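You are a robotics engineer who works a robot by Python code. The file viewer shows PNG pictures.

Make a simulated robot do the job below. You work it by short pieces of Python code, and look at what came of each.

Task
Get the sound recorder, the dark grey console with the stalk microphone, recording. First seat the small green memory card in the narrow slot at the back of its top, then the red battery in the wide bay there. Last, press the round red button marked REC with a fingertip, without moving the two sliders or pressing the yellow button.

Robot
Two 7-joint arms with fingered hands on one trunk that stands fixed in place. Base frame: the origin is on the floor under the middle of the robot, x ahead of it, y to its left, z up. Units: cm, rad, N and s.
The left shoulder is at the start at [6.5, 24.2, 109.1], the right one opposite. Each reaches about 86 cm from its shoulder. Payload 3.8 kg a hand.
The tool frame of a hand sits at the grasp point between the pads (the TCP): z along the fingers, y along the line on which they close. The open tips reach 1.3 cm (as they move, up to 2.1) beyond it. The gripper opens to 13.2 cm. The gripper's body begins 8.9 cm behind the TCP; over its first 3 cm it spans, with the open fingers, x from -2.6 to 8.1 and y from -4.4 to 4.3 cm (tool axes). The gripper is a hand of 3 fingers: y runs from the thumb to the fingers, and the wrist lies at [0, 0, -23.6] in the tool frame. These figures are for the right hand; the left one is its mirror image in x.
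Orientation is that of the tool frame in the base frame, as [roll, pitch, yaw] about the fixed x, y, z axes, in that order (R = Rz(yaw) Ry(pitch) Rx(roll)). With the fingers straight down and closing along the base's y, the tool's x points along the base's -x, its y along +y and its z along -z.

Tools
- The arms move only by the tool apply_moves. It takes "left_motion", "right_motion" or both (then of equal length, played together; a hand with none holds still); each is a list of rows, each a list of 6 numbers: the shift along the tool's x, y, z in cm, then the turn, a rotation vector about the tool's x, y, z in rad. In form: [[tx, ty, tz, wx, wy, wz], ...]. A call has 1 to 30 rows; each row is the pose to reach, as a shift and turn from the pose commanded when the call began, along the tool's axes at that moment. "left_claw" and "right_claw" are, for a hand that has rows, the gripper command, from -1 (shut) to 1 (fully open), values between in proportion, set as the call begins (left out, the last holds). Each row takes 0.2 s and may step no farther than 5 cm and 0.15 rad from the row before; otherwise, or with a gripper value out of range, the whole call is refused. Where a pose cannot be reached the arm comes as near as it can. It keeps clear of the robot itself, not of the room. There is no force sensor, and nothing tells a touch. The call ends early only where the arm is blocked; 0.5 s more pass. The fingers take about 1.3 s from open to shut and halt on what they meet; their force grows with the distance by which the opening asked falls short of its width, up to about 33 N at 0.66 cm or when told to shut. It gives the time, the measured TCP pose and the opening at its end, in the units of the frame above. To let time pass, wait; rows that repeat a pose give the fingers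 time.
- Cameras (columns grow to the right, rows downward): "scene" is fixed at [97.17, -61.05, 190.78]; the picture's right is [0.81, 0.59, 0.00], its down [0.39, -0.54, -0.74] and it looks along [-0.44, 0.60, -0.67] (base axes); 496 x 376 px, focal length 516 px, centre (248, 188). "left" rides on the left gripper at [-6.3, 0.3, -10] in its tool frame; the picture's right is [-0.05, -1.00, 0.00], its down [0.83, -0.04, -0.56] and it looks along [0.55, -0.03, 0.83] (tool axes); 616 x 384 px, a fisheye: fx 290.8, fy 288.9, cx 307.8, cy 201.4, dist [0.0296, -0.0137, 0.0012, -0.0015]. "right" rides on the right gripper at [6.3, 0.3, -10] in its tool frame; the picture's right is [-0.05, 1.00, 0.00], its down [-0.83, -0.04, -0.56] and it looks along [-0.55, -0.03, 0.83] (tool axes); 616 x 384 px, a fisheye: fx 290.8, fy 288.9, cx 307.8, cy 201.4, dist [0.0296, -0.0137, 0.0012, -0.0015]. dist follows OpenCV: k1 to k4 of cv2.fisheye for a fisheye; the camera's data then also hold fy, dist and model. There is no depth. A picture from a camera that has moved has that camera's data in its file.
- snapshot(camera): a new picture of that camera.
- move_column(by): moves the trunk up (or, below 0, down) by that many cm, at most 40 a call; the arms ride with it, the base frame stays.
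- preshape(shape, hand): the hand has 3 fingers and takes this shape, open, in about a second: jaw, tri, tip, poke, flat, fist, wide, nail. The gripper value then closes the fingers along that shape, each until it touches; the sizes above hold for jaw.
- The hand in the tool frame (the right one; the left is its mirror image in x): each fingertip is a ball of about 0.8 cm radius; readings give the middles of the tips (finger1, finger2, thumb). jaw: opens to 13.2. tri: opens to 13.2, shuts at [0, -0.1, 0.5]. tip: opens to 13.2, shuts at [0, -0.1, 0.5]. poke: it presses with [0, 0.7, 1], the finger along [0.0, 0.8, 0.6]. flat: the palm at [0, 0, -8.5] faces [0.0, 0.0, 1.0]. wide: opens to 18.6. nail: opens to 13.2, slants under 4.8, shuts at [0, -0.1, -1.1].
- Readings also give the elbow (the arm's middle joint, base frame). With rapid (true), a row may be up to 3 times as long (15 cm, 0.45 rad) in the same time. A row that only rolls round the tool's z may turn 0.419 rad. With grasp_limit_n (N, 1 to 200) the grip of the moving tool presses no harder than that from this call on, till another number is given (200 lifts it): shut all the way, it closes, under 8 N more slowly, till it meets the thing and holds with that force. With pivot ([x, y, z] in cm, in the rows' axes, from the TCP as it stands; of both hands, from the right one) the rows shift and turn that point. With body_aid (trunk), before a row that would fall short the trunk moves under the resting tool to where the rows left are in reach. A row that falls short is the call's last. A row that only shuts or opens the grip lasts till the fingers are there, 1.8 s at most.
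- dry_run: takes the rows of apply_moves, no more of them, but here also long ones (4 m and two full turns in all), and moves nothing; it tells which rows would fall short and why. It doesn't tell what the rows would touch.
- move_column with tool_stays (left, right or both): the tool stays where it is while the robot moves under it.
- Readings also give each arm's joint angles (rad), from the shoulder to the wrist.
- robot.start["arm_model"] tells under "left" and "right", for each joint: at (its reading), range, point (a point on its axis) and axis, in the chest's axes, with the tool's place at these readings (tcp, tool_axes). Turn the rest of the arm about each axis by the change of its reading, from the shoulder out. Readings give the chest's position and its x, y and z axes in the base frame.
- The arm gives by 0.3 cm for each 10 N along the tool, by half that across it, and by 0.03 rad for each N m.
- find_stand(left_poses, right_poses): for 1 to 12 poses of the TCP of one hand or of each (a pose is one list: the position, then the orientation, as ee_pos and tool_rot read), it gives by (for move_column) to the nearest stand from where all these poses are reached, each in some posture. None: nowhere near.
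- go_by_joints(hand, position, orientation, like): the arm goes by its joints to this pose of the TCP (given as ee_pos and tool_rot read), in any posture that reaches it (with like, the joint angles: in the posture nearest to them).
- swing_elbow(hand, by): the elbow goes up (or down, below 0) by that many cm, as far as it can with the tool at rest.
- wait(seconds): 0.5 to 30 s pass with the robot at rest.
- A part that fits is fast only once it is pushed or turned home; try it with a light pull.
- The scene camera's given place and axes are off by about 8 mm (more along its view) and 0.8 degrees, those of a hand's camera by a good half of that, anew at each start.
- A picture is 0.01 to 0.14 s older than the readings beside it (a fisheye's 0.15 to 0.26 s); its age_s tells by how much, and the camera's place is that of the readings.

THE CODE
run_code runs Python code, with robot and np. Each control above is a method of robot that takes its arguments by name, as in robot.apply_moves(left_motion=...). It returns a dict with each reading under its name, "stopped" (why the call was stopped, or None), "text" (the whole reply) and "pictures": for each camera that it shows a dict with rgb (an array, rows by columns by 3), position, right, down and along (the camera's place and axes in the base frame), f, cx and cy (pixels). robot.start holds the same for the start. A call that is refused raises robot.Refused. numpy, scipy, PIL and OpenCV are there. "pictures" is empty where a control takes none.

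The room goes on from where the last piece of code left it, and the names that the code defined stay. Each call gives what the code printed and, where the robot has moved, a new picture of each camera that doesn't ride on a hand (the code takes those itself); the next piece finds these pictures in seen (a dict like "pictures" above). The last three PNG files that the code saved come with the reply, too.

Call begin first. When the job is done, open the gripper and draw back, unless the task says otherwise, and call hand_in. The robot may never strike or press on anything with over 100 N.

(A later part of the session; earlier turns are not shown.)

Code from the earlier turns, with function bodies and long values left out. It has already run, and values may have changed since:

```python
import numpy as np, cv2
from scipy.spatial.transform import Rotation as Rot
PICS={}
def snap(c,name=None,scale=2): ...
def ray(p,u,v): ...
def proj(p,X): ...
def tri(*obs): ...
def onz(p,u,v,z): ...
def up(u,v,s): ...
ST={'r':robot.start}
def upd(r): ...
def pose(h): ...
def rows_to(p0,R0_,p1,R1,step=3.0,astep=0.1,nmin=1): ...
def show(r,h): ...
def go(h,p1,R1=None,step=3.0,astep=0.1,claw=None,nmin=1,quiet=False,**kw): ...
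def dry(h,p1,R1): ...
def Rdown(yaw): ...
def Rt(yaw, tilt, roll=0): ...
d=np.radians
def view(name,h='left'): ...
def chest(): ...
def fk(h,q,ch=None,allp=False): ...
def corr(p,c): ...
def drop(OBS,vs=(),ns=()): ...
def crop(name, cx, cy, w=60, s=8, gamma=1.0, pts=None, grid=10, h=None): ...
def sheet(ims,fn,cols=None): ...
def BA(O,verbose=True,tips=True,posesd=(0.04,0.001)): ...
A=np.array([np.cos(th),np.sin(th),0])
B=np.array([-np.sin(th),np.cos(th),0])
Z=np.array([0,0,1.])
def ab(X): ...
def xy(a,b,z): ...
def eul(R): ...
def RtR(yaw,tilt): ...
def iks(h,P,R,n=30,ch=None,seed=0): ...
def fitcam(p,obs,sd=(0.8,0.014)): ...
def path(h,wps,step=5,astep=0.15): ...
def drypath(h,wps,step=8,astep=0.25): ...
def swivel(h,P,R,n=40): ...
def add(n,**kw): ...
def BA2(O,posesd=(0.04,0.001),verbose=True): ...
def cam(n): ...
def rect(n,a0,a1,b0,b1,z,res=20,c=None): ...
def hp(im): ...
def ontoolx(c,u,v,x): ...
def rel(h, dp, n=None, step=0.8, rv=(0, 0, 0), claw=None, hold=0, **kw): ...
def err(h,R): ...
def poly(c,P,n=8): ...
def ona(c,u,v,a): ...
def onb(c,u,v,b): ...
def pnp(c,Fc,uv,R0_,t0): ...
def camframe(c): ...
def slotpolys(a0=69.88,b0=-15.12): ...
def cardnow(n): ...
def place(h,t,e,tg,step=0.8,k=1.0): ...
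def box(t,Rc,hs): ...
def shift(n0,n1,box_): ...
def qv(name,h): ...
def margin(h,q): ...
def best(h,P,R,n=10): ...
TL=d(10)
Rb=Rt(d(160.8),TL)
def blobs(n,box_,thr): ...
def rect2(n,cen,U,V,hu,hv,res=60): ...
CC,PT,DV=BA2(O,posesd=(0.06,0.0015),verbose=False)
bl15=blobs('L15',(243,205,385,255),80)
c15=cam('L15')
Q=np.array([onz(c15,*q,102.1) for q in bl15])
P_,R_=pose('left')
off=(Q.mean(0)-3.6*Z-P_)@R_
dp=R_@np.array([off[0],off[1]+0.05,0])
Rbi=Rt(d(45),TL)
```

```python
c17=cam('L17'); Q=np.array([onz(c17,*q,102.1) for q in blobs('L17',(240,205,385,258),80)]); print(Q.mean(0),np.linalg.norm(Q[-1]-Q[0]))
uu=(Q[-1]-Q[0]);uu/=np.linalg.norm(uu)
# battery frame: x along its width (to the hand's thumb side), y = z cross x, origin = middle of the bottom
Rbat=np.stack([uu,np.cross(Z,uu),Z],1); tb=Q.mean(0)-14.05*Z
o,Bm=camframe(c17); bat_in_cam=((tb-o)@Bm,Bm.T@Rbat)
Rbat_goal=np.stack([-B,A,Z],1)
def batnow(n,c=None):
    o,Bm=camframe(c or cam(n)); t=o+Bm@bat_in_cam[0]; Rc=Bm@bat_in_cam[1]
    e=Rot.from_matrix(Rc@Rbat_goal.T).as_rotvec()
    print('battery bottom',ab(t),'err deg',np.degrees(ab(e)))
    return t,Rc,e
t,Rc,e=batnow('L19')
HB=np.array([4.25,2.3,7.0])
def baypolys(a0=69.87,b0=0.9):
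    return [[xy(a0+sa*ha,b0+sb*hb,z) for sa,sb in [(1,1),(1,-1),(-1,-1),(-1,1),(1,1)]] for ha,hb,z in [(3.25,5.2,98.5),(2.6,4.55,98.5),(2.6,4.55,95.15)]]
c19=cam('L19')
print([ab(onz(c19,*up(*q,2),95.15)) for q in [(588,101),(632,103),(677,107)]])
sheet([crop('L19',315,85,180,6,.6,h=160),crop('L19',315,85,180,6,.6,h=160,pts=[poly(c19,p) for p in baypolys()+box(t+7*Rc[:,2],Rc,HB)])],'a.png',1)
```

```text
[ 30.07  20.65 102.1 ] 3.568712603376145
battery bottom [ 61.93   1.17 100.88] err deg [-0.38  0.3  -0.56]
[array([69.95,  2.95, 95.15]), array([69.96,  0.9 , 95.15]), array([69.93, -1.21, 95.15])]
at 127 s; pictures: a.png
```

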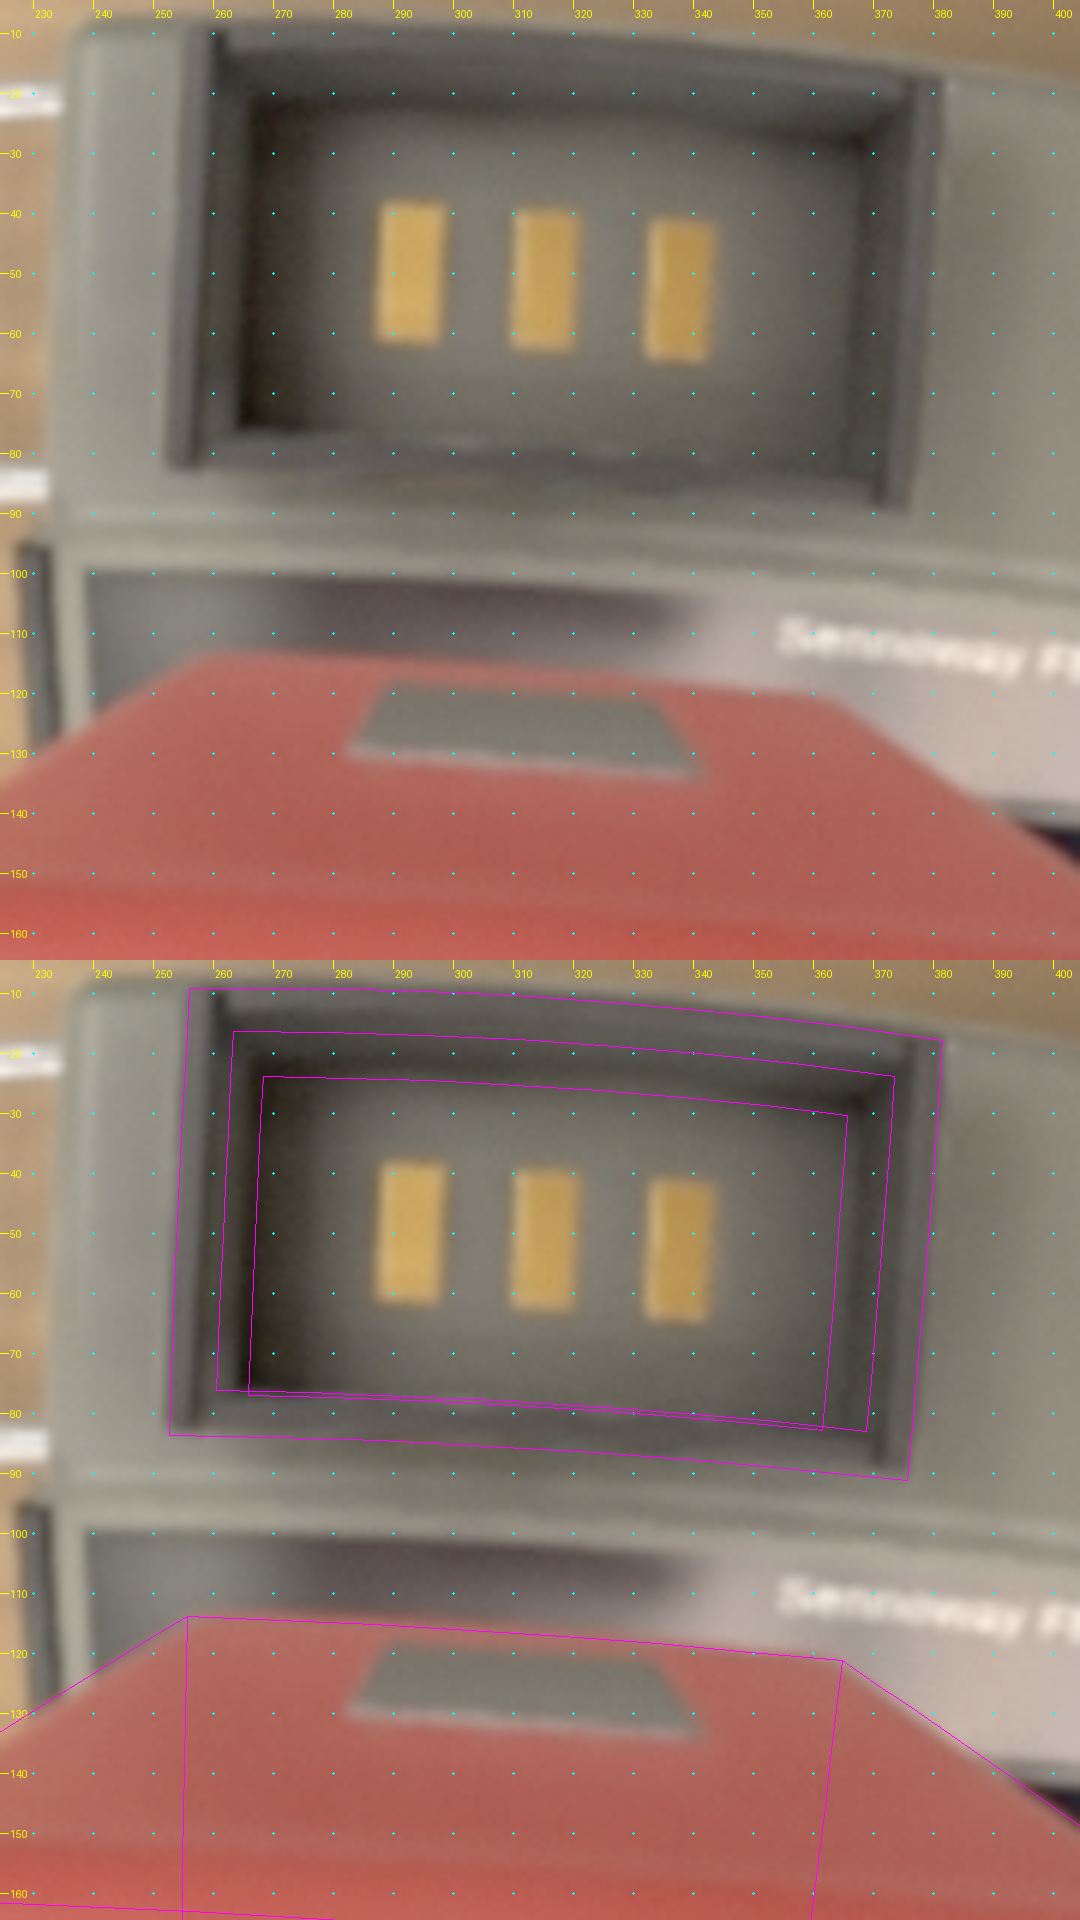

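```python
place('left',t,e,xy(69.92,0.9,99.6),step=0.8)
go('right',xy(38,-30,111),RtR(d(60),d(35)))
go('right',xy(52,-16,105),RtR(d(65),d(62)))
view('L20'); t,Rc,e=batnow('L20'); view('R22','right')
cL=cam('L20');cR=cam('R22');u=proj(cR,xy(69.9,0.9,101))[0]
sheet([crop('L20',315,125,180,5,.6,h=100,pts=[poly(cL,p) for p in baypolys()[:2]]),crop('R22',*u,150,5,.6,pts=[poly(cR,p) for p in baypolys()[:2]+box(t+7*Rc[:,2],Rc,HB)])],'a.png',2)
```

```text
t 129.3 abz [ 69.83   1.12 110.22] w 8.0 stopped None
t 131.3 right pos [47.99, 5.59, 111.19] rot [-3.142, -0.613, 1.049] w 6.4 stopped None J [2.009, 0.841, -0.874, 1.854, 1.59, -1.419, 2.037] elbow [37.72, -33.39, 118.0]
t 133.2 right pos [48.2, 25.54, 104.81] rot [3.13, -1.082, 1.147] w 6.4 stopped None J [1.838, 0.438, -1.033, 1.772, 0.881, -0.925, 2.265] elbow [40.2, -22.42, 108.78]
battery bottom [69.83  0.79 99.35] err deg [-0.27  0.26 -0.21]
at 134 s; pictures: scene, L20.png, R22.png, a.png
```

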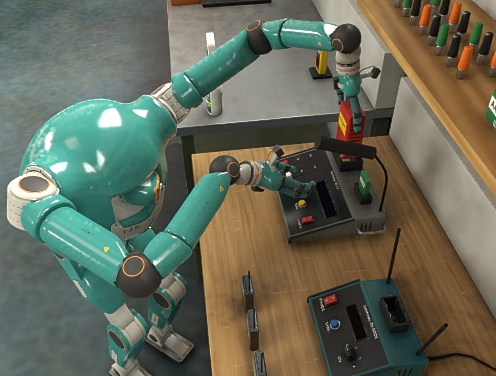

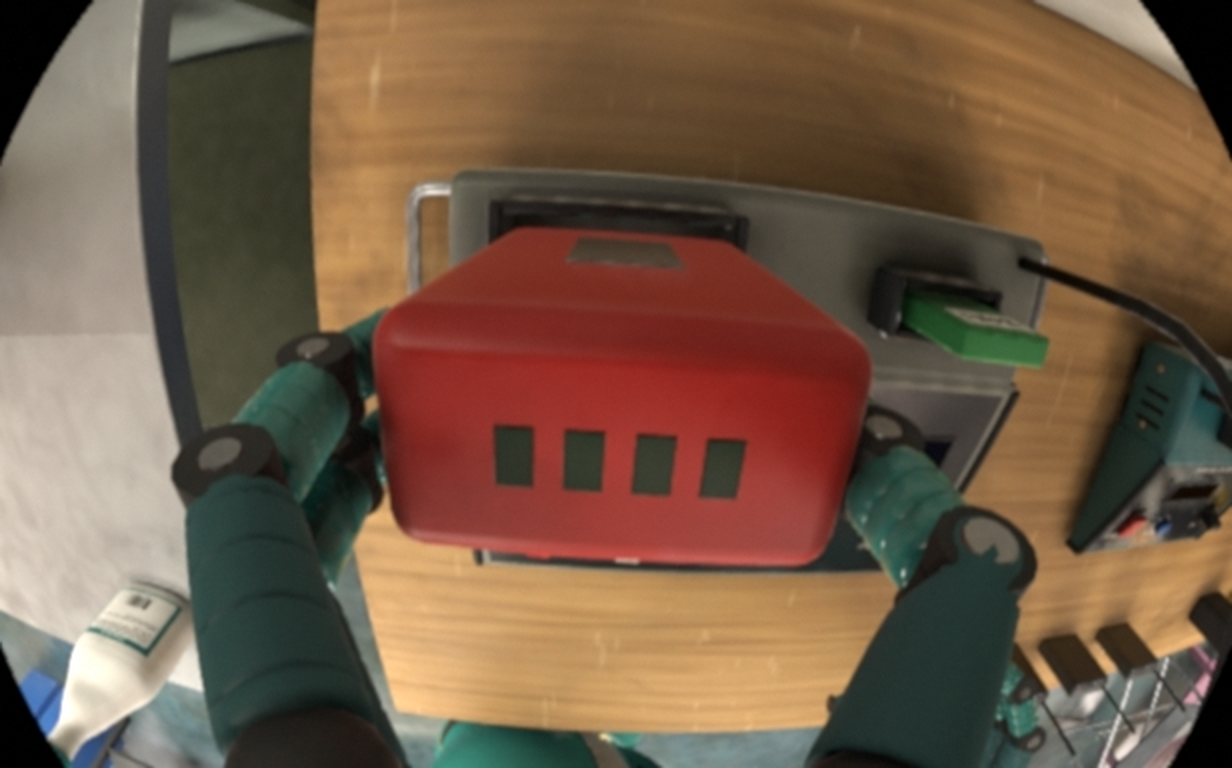

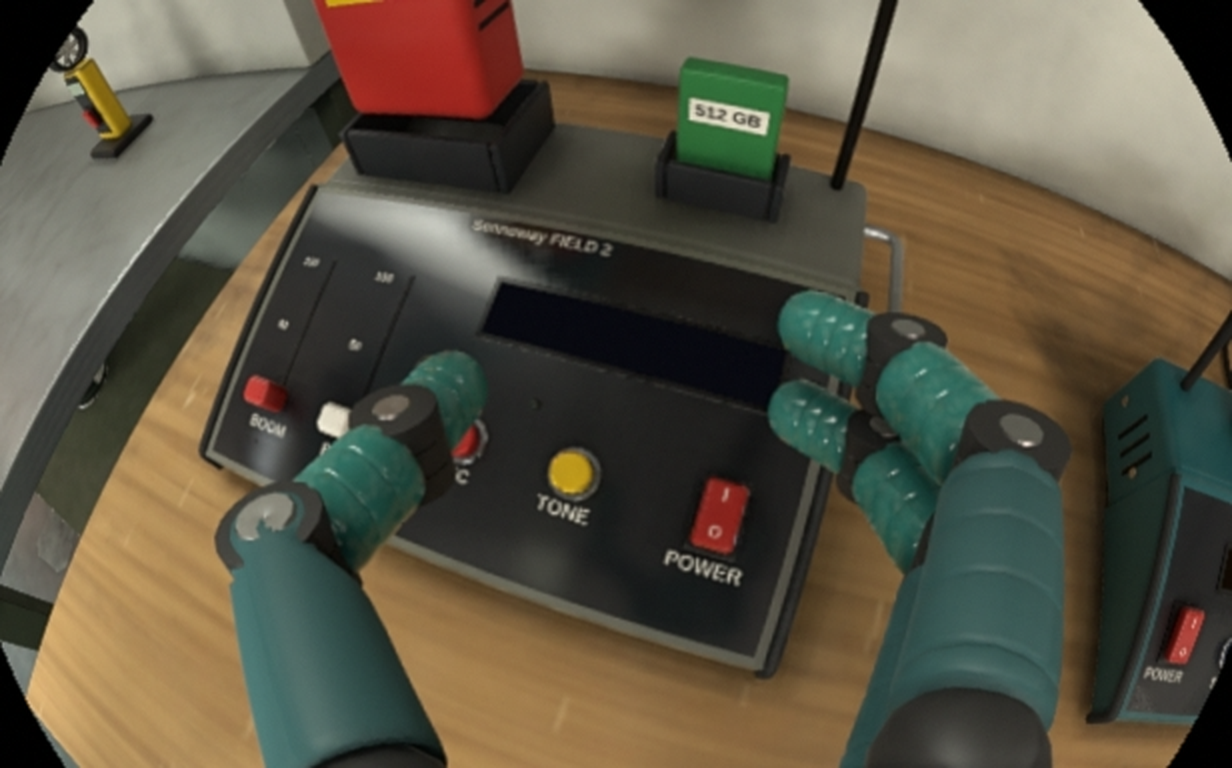

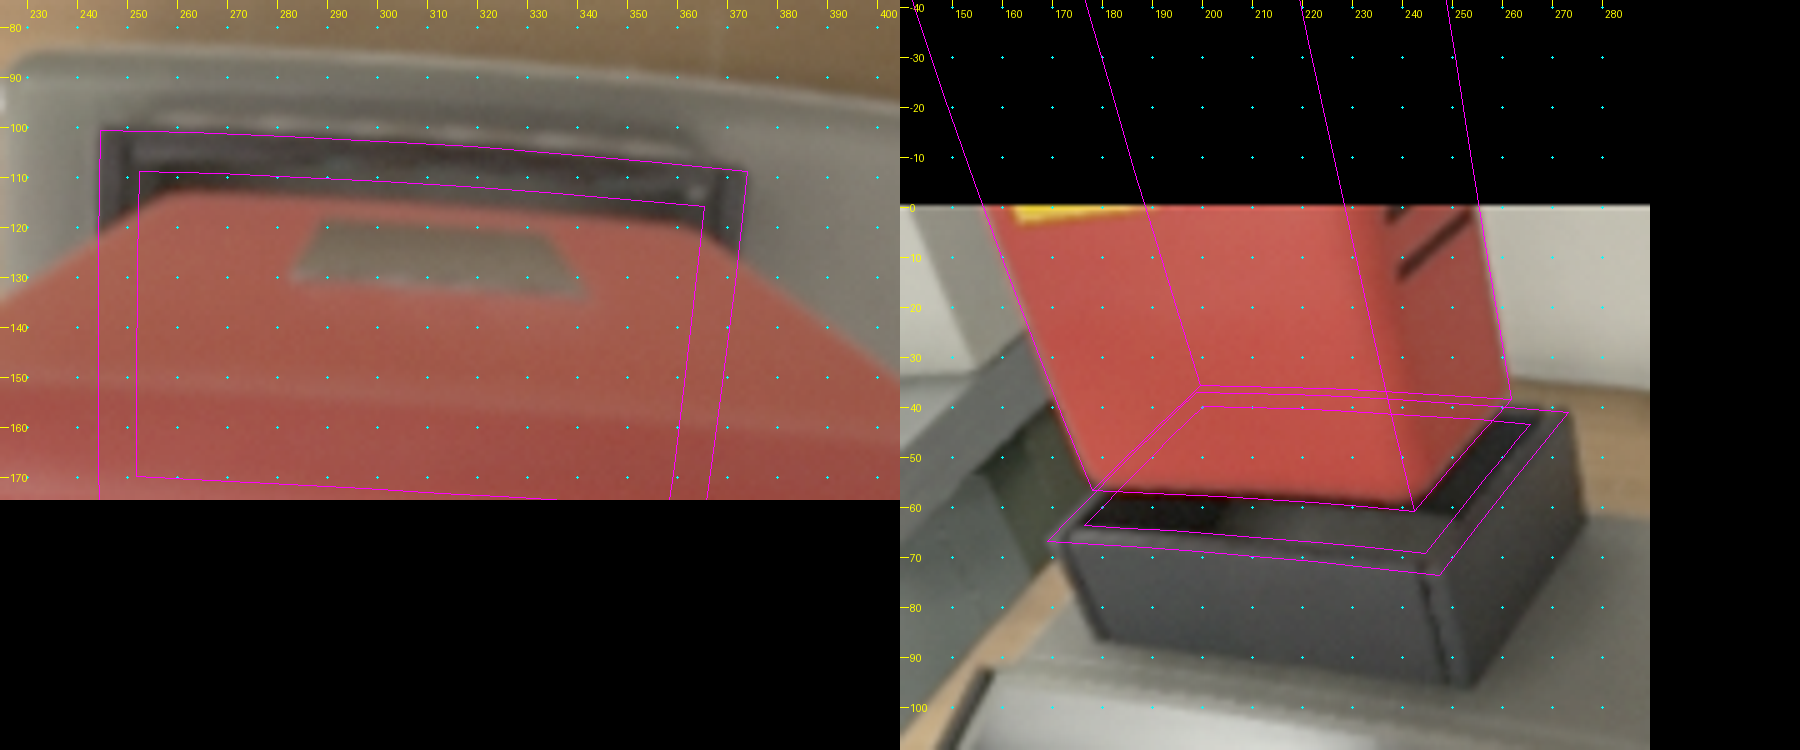

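```python
LEDBOX=(240,205,385,258)
prev='L20'
for i,dp in enumerate([(0.07,0.1,-0.5),(0,0,-1.0),(0,0,-1.2),(0,0,-1.0)]):
    rel('left',xy(*dp),step=0.25); n='L21_%d'%i; qv(n,'left')
    s=shift('L20',n,LEDBOX); print('  leds',s,'patch',shift('L20',n,(280,116,345,138))); batnow(n); prev=n
    if np.abs(s[:2]).max()>2: break
view('L21'); view('R23','right')
```

```text
t 134.9 abz [ 69.81   1.16 109.79] w 8.0 stopped None
  leds [-0.   -0.05  0.99] patch [0.14 0.02 0.97]
battery bottom [69.91  0.93 99.03] err deg [-0.24  0.11 -0.06]
t 136.5 abz [ 69.96   1.27 108.78] w 8.0 stopped None
  leds [-0.02 -0.03  0.99] patch [-0.45  0.26  0.96]
battery bottom [69.91  0.97 98.04] err deg [-0.28  0.23 -0.06]
t 138.3 abz [ 69.83   1.34 107.63] w 8.0 stopped None
  leds [-0.02 -0.07  0.99] patch [-0.09  0.44  0.82]
battery bottom [69.82  0.96 96.71] err deg [-0.31  0.28 -0.04]
t 139.9 abz [ 69.88   1.11 106.72] w 8.0 stopped None
  leds [-0.01 -0.06  0.99] patch [-0.09  0.36  0.76]
battery bottom [70.01  0.9  95.75] err deg [-0.35  0.22 -0.17]
at 141 s; pictures: scene, L21.png, R23.png
```

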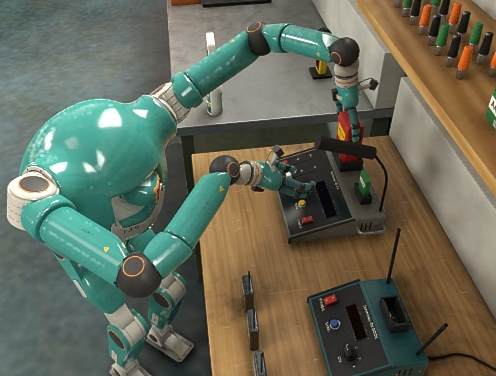

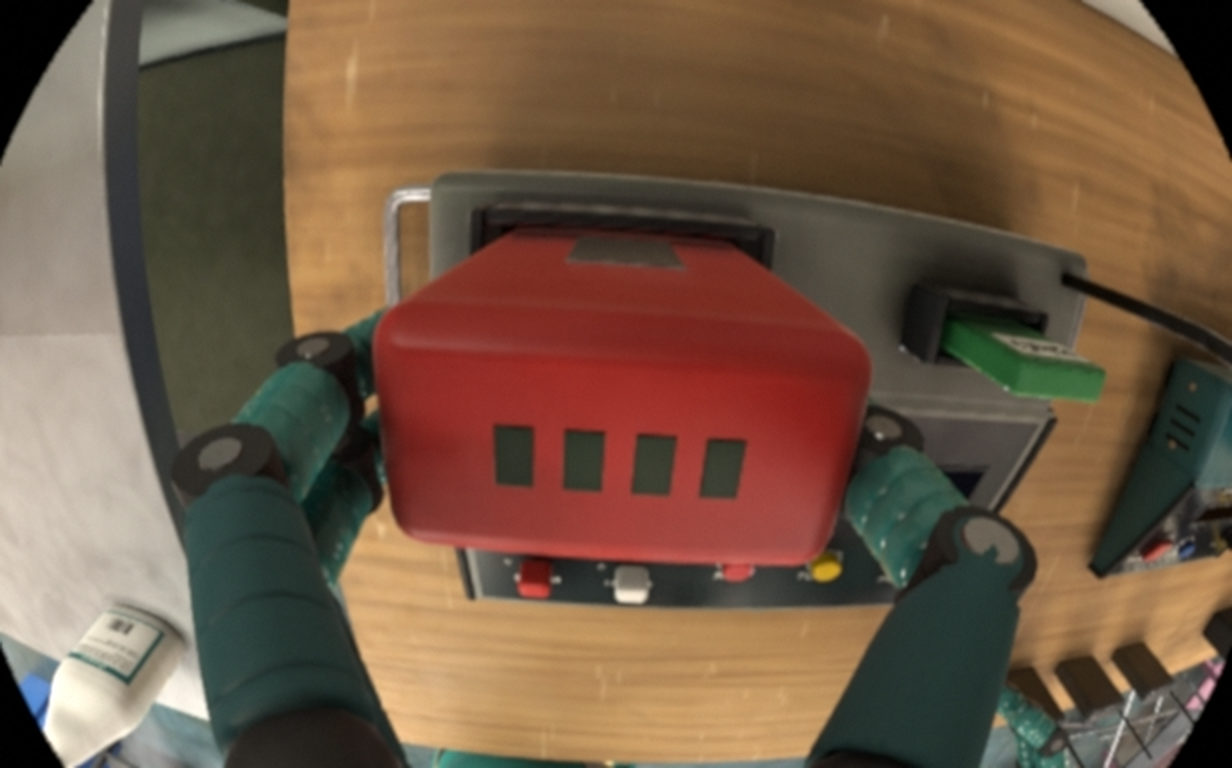

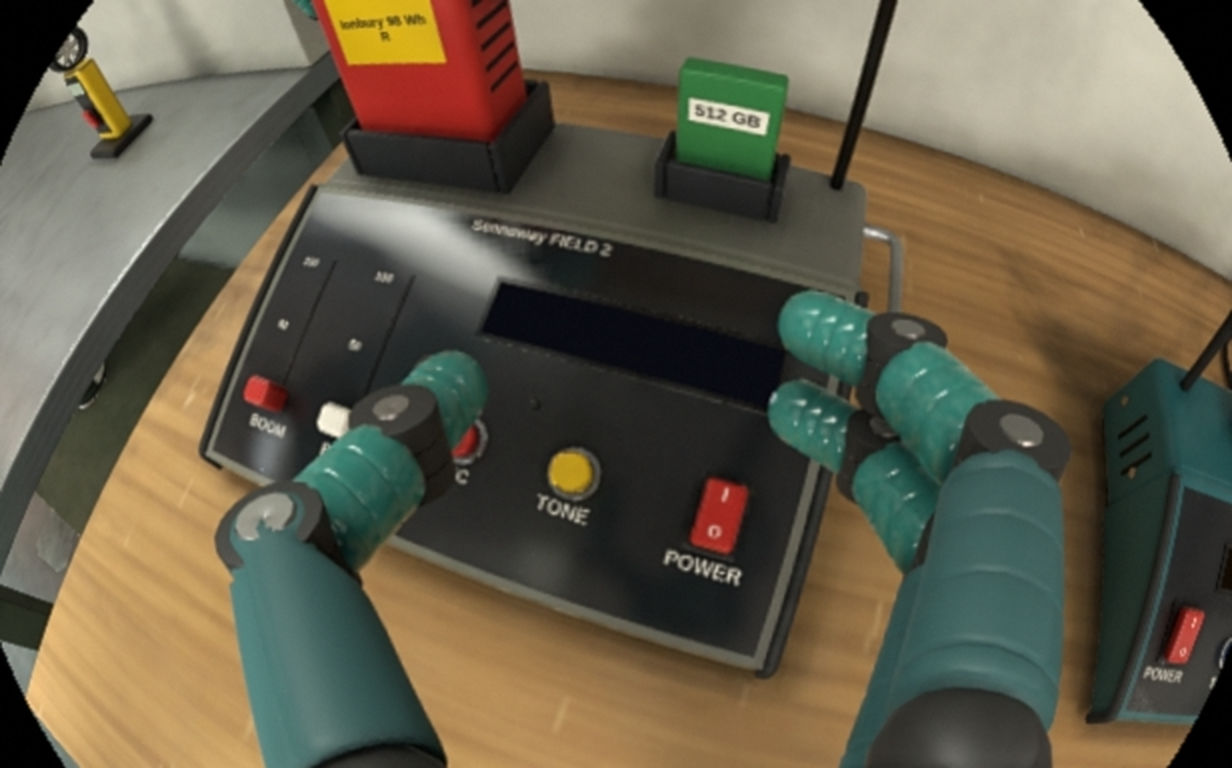

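```python
for i,dp in enumerate([(0,0,-0.35),(0,0,-0.3),(0,0,-0.25),(0,0,-0.25)]):
    rel('left',xy(*dp),step=0.12); n='L22_%d'%i; qv(n,'left'); PICS['Rt']=robot.snapshot(camera='right')['pictures']['right']
    s=shift('L20',n,LEDBOX); print('  leds',s,'label in right cam',shift('R23','Rt',(165,4,225,36)),'card',shift('R23','Rt',(340,45,390,70))); batnow(n)
    if np.abs(s[:2]).max()>4: break
view('R24','right')
```

```text
t 142.2 abz [ 69.92   1.29 106.29] w 8.0 stopped None
  leds [ 0.   -0.08  1.  ] label in right cam [0.85 2.34 0.98] card [0.   0.02 1.  ]
battery bottom [70.08  0.89 95.56] err deg [-0.19  0.16 -0.07]
t 143.6 abz [ 69.78   1.24 106.14] w 8.0 stopped None
  leds [0.12 0.66 0.98] label in right cam [1.19 4.71 0.98] card [-0.03 -0.06  1.  ]
battery bottom [69.86  0.91 95.32] err deg [-0.2   0.1  -0.05]
t 144.8 abz [ 69.85   1.32 106.1 ] w 8.0 stopped None
  leds [0.47 1.08 0.98] label in right cam [1.56 5.06 0.97] card [-0.06 -0.16  0.99]
battery bottom [69.87  0.93 95.23] err deg [-0.    0.06 -0.22]
t 146.2 abz [ 69.69   1.16 106.08] w 7.99 stopped None
  leds [1.07 1.25 0.99] label in right cam [1.44 5.16 0.97] card [-0.06 -0.17  0.99]
battery bottom [69.86  0.92 95.19] err deg [-0.04 -0.04 -0.25]
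at 147 s; pictures: scene, R24.png
```

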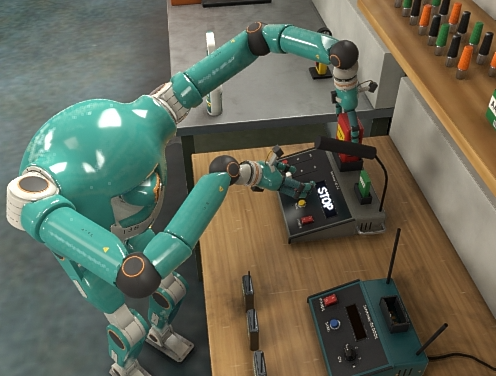

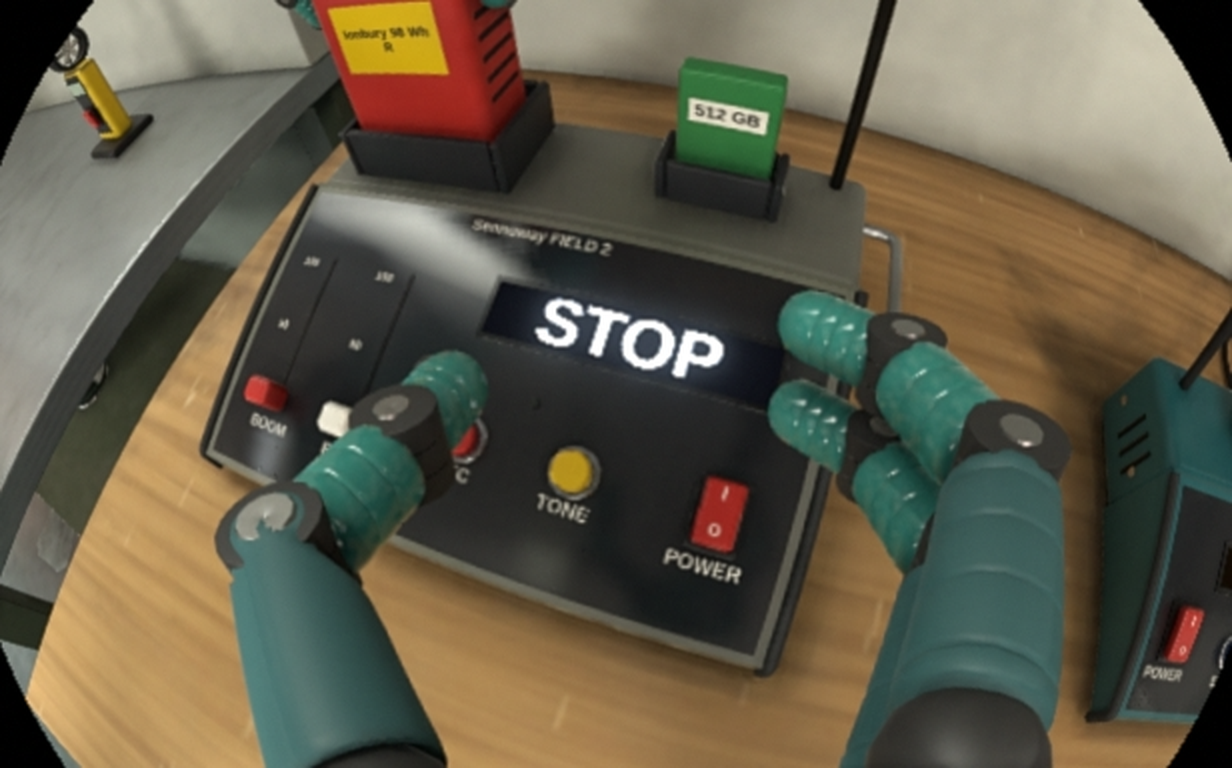

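```python
rel('left',xy(0,0,0.35),step=0.15)
rel('left',[0,0,0],claw=0.75,hold=6)
P_,R_=pose('left')
drypath('left',[(P_+7*Z,Rt(d(45),d(12))),(xy(60,8,117),Rt(d(25),d(35)))])
rel('left',xy(0,0,6.5),step=0.8)
view('L23'); view('R25','right')
```

```text
t 147.8 abz [ 69.71   1.16 106.1 ] w 7.99 stopped None
t 151.2 abz [ 69.76   1.32 105.83] w 11.38 stopped None
4 every row is in reach
left fingertips at the last pose, as now bent (base frame): [[35.3, 54.6, 117.3], [33.5, 53.7, 116.0], [40.0, 42.0, 116.7]]
t 153.5 abz [ 69.86   1.16 112.38] w 11.38 stopped None
at 154 s; pictures: scene, L23.png, R25.png
```

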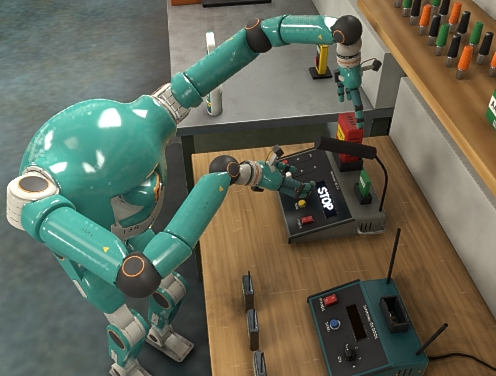

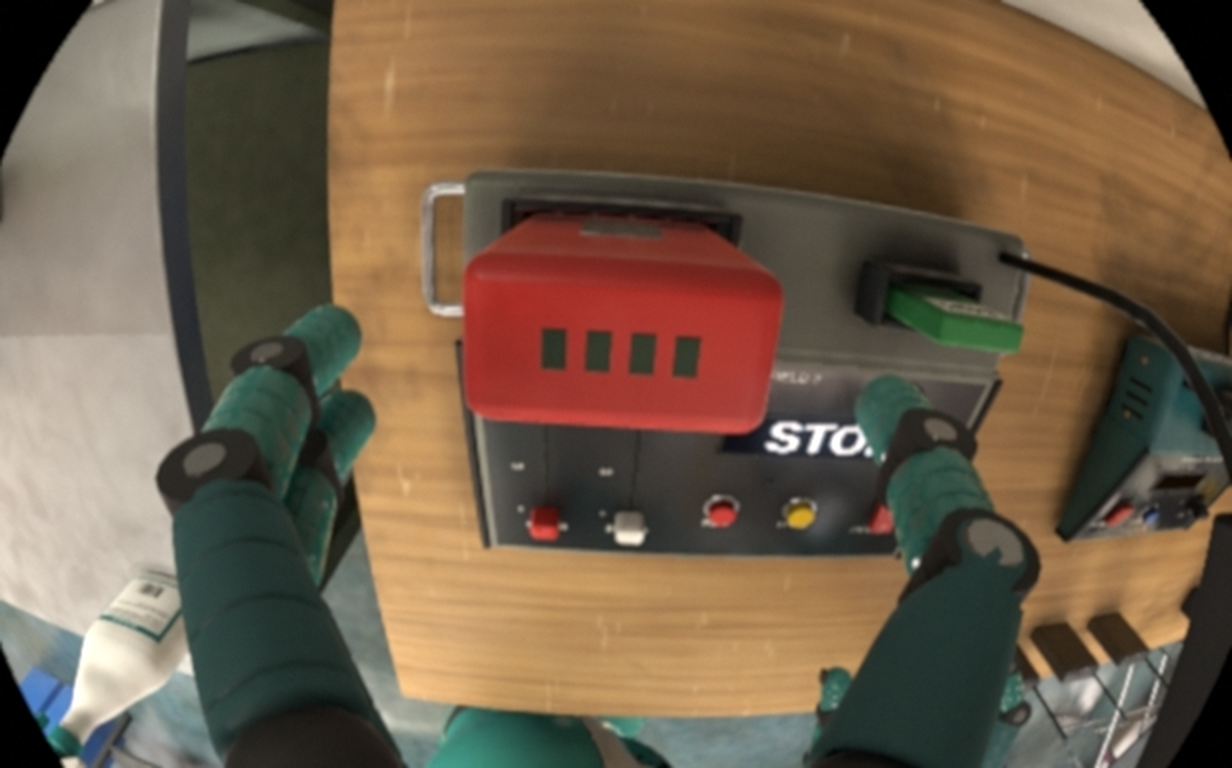

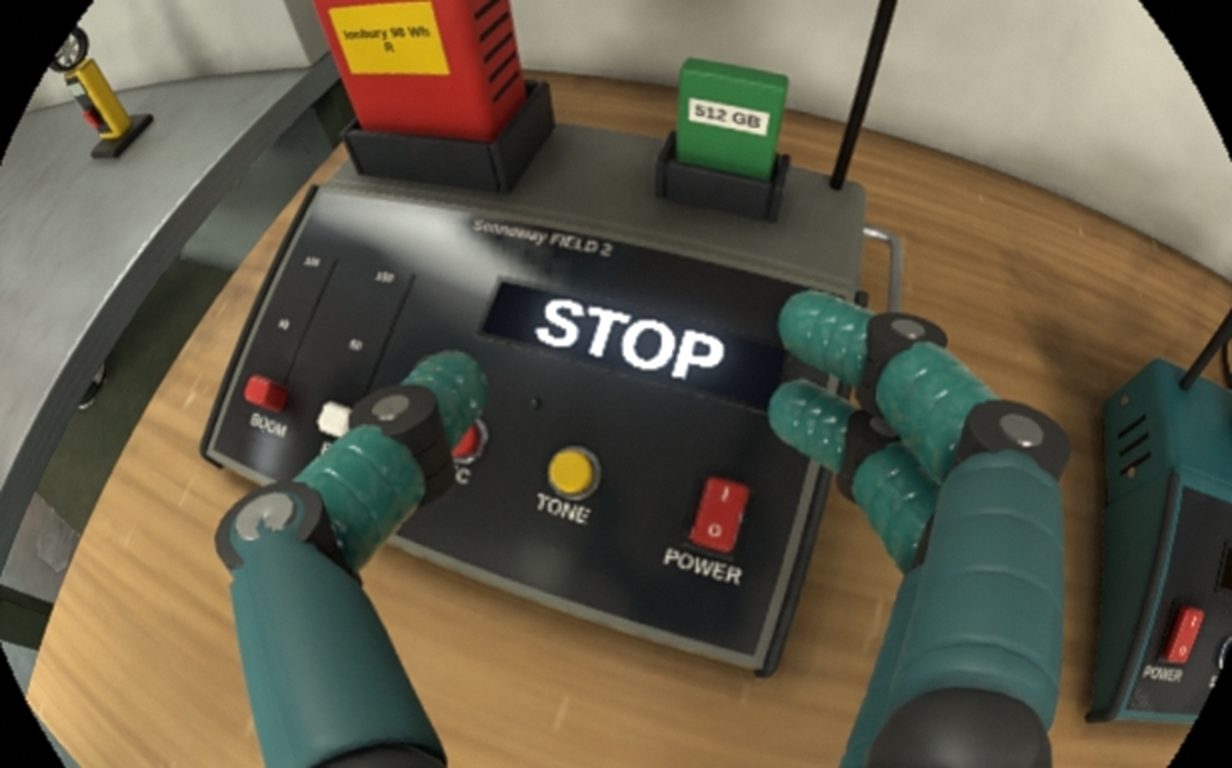

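```python
go('right',xy(45,-25,106),RtR(d(75),d(60)))
rel('left',xy(0,0,1.5))
go('left',xy(55,4,115),Rt(d(35),d(20)))
r=upd(robot.preshape(shape='poke',hand='left')); print(r['left_fingertips'],r['left_width'],r['left_shape'])
view('L24'); view('R26','right')
```

```text
t 155.7 right pos [49.51, 14.27, 106.16] rot [-3.13, -1.05, 1.297] w 6.4 stopped None J [1.766, 0.791, -0.965, 1.887, 1.4, -0.799, 1.794] elbow [38.37, -33.89, 110.0]
t 156.5 abz [ 69.86   1.25 113.83] w 11.38 stopped None
t 158.2 left pos [35.92, 41.82, 115.14] rot [-3.141, 0.353, -2.527] w 11.38 stopped None J [-0.143, 1.885, 1.325, 1.986, -1.309, 2.009, -0.302] elbow [10.89, 54.13, 121.33]
[[-1.25, 1.65, -1.89], [1.18, 1.57, -1.88], [-0.02, 2.66, -1.41]] 0.0 poke
at 161 s; pictures: scene, L24.png, R26.png
```

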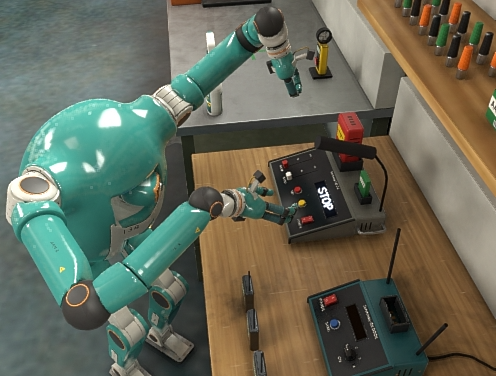

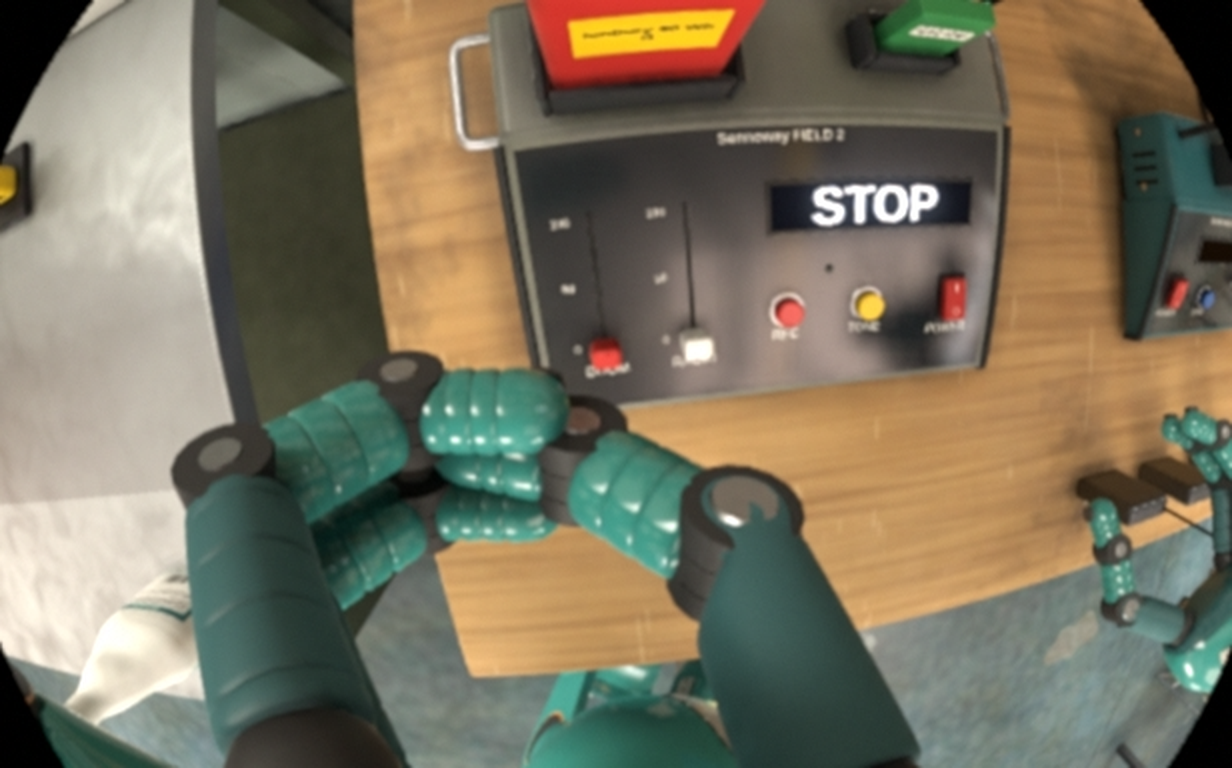

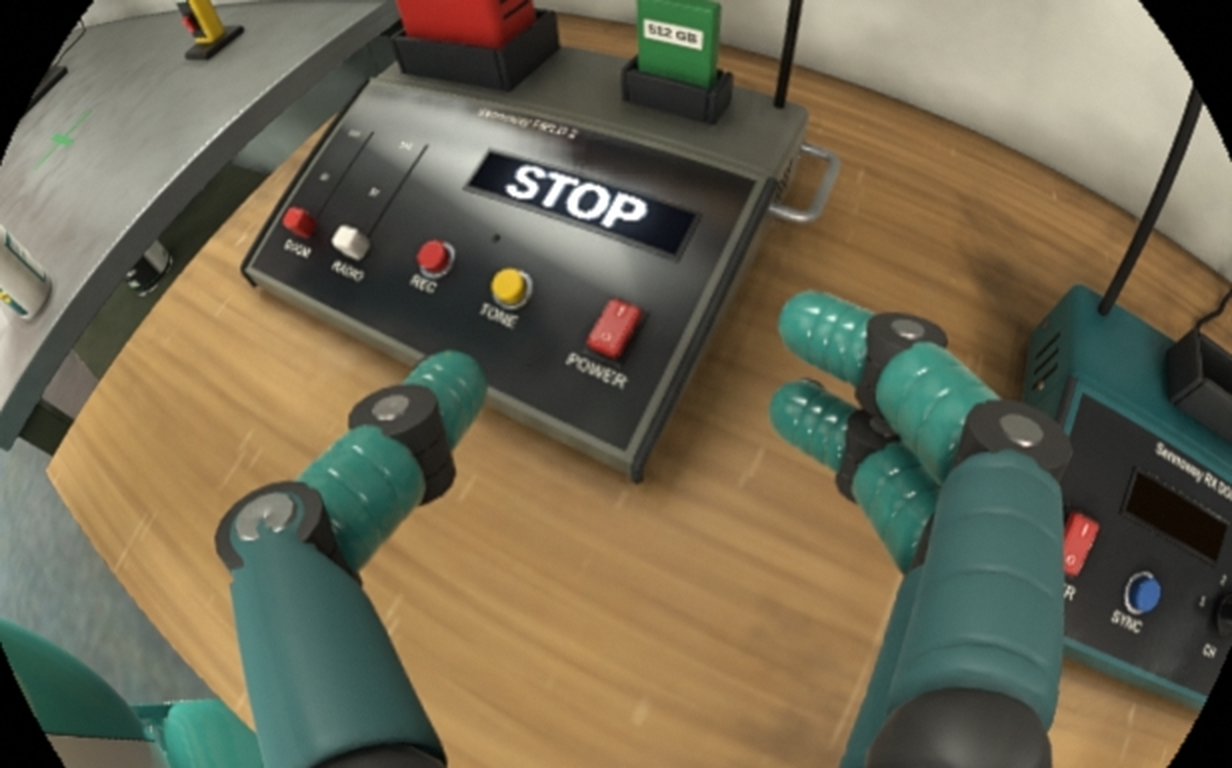

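```python
r=upd(robot.wait(seconds=1.5)); print(r['text'])
rel('left',[0,0,0],claw=1,hold=6,grasp_limit_n=200); print(ST['r']['left_fingertips'])
view('L25')
```

```text
time: 162.3
left_ee_pos: [35.95, 41.84, 115.15]
left_tool_rot: [3.139, 0.348, -2.529]
left_width: 0.0
left_shape: poke
left_fingertips: [[-1.29, 1.64, -1.98], [1.2, 1.59, -2.01], [0.04, 2.75, -1.61]]
left_joint angles: [-0.143, 1.887, 1.323, 1.981, -1.307, 2.009, -0.304]
left_elbow: [10.82, 54.05, 121.18]
right_ee_pos: [49.55, 14.28, 106.18]
right_tool_rot: [-3.13, -1.05, 1.297]
right_width: 6.4
right_shape: jaw
right_fingertips: [[1.19, 4.08, 0.38], [-1.22, 3.96, 0.47], [-0.04, -4.15, 0.35]]
right_joint angles: [1.766, 0.789, -0.965, 1.885, 1.4, -0.801, 1.794]
right_elbow: [38.52, -33.86, 110.18]
trunk travel left (down, up): [-40.5, 7.6]
chest position: [3.14, 0.0, 110.7]
chest axes: [[0.9201, 0.0, -0.3916], [0.0, 1.0, 0.0], [0.3916, 0.0, 0.9201]]
t 163.7 abz [ 55.01   4.16 115.15] w 0.0 stopped None
[[-1.29, 1.64, -1.98], [1.2, 1.59, -2.01], [0.04, 2.75, -1.61]]
at 164 s; pictures: scene, L25.png
```

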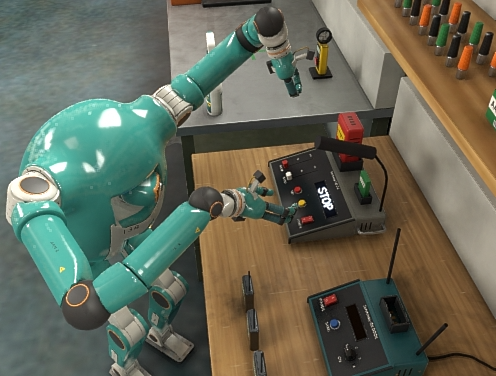

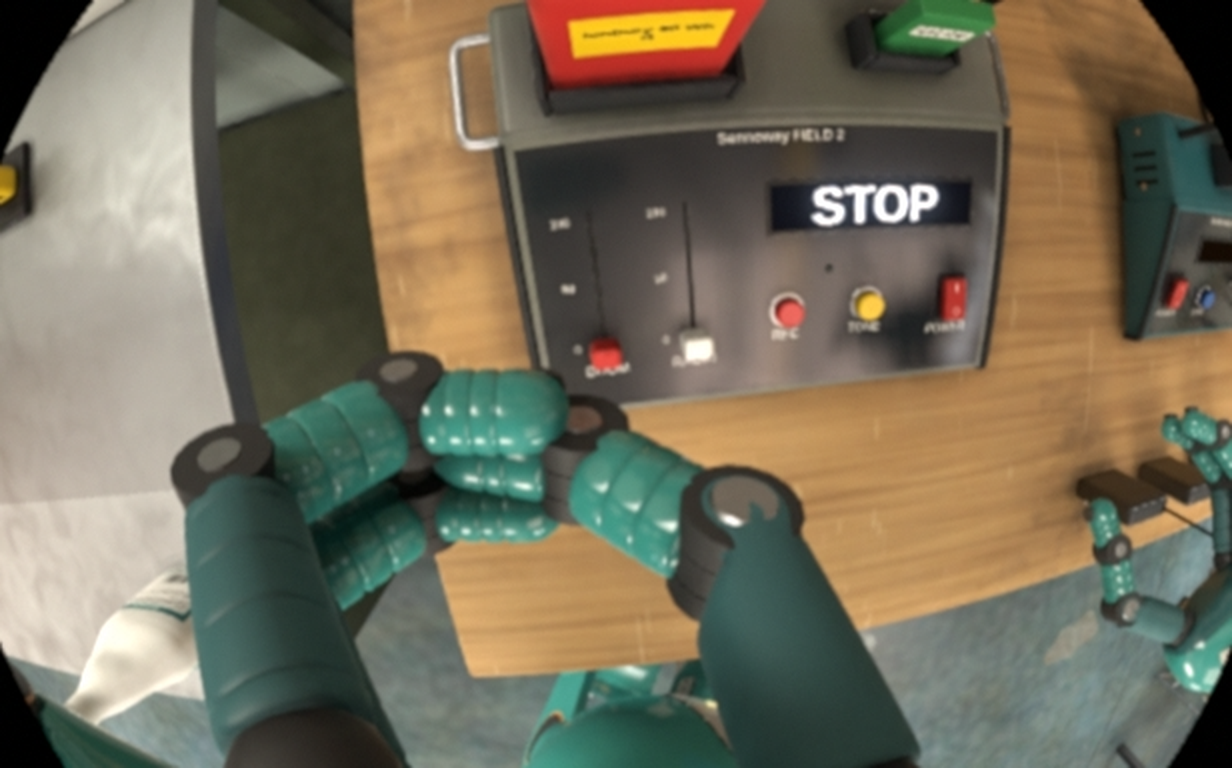

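```python
r=upd(robot.preshape(shape='jaw',hand='left')); print(r['left_fingertips'],r['left_width'],r['left_shape'],r['stopped'])
r=upd(robot.wait(seconds=1)); print(r['left_fingertips'])
r=upd(robot.preshape(shape='poke',hand='left')); print(r['left_fingertips'],r['left_width'],r['left_shape'],r['stopped'])
r=upd(robot.wait(seconds=1)); print(r['left_fingertips'])
view('L26')
```

```text
[[-1.2, 7.24, 0.58], [1.23, 7.1, 0.6], [0.0, -7.1, 0.54]] 13.06 jaw None
[[-1.21, 7.42, 0.52], [1.19, 7.38, 0.41], [-0.04, -7.53, 0.39]]
[[-1.22, 1.42, -1.88], [1.2, 1.51, -1.84], [0.04, 2.67, -1.46]] 0.0 poke None
[[-1.23, 1.65, -2.1], [1.23, 1.71, -2.0], [-0.05, 2.77, -1.68]]
at 169 s; pictures: scene, L26.png
```

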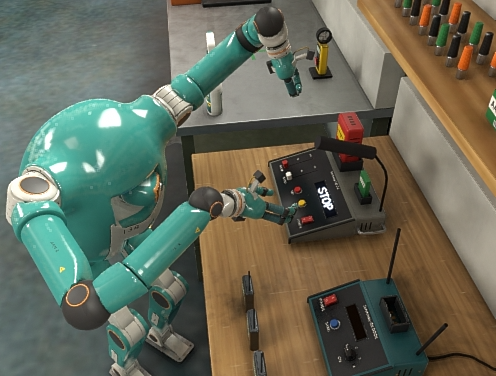

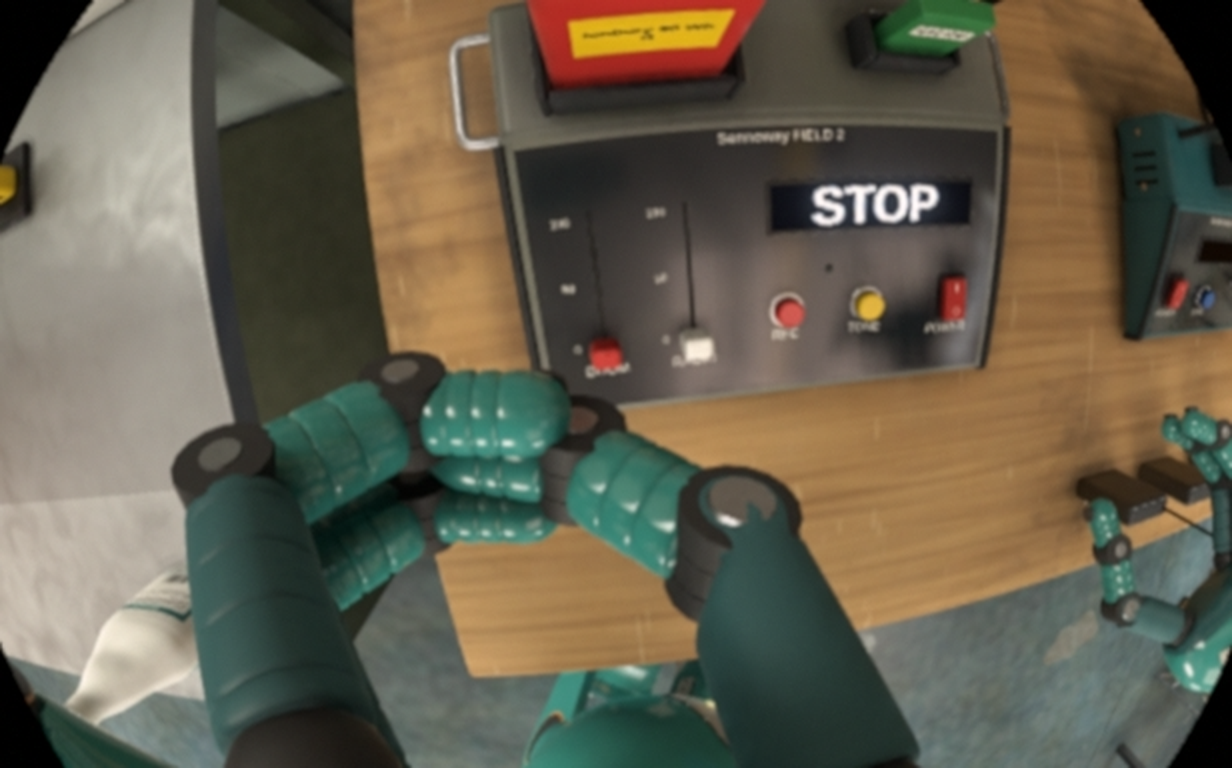

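```python
r=upd(robot.preshape(shape='jaw',hand='left')); r=upd(robot.wait(seconds=1)); print(r['left_fingertips'],r['left_width'])
nrm=xy(-np.sin(d(15)),0,np.cos(d(15))); RECp=PT['REC'].copy(); print(ab(RECp))
Rpress=Rt(d(135),0); TH=np.array([0,-7.5,0.4])
def tcp_for(h): return RECp+(0.8+h)*nrm-Rpress@TH
Wq=[(xy(48,-2,110),Rt(d(85),d(8))),(tcp_for(8),Rpress),(tcp_for(-0.8),Rpress)]
drypath('left',Wq,5,0.15)
go('left',*Wq[0]); go('left',*Wq[1]); go('left',tcp_for(2.5),Rpress,step=1.2)
def thumb():
    P,R=pose('left'); T=P+R@np.array(ST['r']['left_fingertips'][2]); dd=T-RECp; hgt=dd@nrm
    print('thumb gap',round(hgt-0.8,2),'lateral',ab(dd-hgt*nrm),'tips',ST['r']['left_fingertips'][2]); return T
T=thumb(); view('L27'); view('R27','right')
```

```text
[[-1.18, 7.38, 0.52], [1.22, 7.4, 0.5], [0.0, -7.42, 0.37]] 13.21
[53.84 -7.03 92.73]
14 every row is in reach
left fingertips at the last pose, as now bent (base frame): [[31.8, 23.3, 92.5], [33.5, 21.6, 92.5], [43.2, 32.9, 92.6]]
t 173.5 left pos [35.36, 32.38, 109.95] rot [3.138, 0.139, -1.66] w 13.21 stopped None J [-0.33, 2.128, 1.297, 1.993, -1.044, 1.871, 0.799] elbow [15.41, 50.3, 125.61]
t 175.7 left pos [36.37, 26.13, 101.5] rot [-3.138, 0.002, -0.784] w 13.21 stopped None J [-0.45, 2.187, 1.194, 2.131, -1.063, 1.504, 1.773] elbow [17.5, 49.24, 125.8]
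t 177.1 left pos [37.1, 27.22, 96.41] rot [3.136, -0.008, -0.788] w 13.21 stopped None J [-0.525, 2.176, 1.1, 2.162, -1.161, 1.37, 1.74] elbow [17.99, 49.74, 124.79]
thumb gap 2.6 lateral [-0.06  0.03 -0.02] tips [0.0, -7.42, 0.37]
at 178 s; pictures: scene, L27.png, R27.png
```

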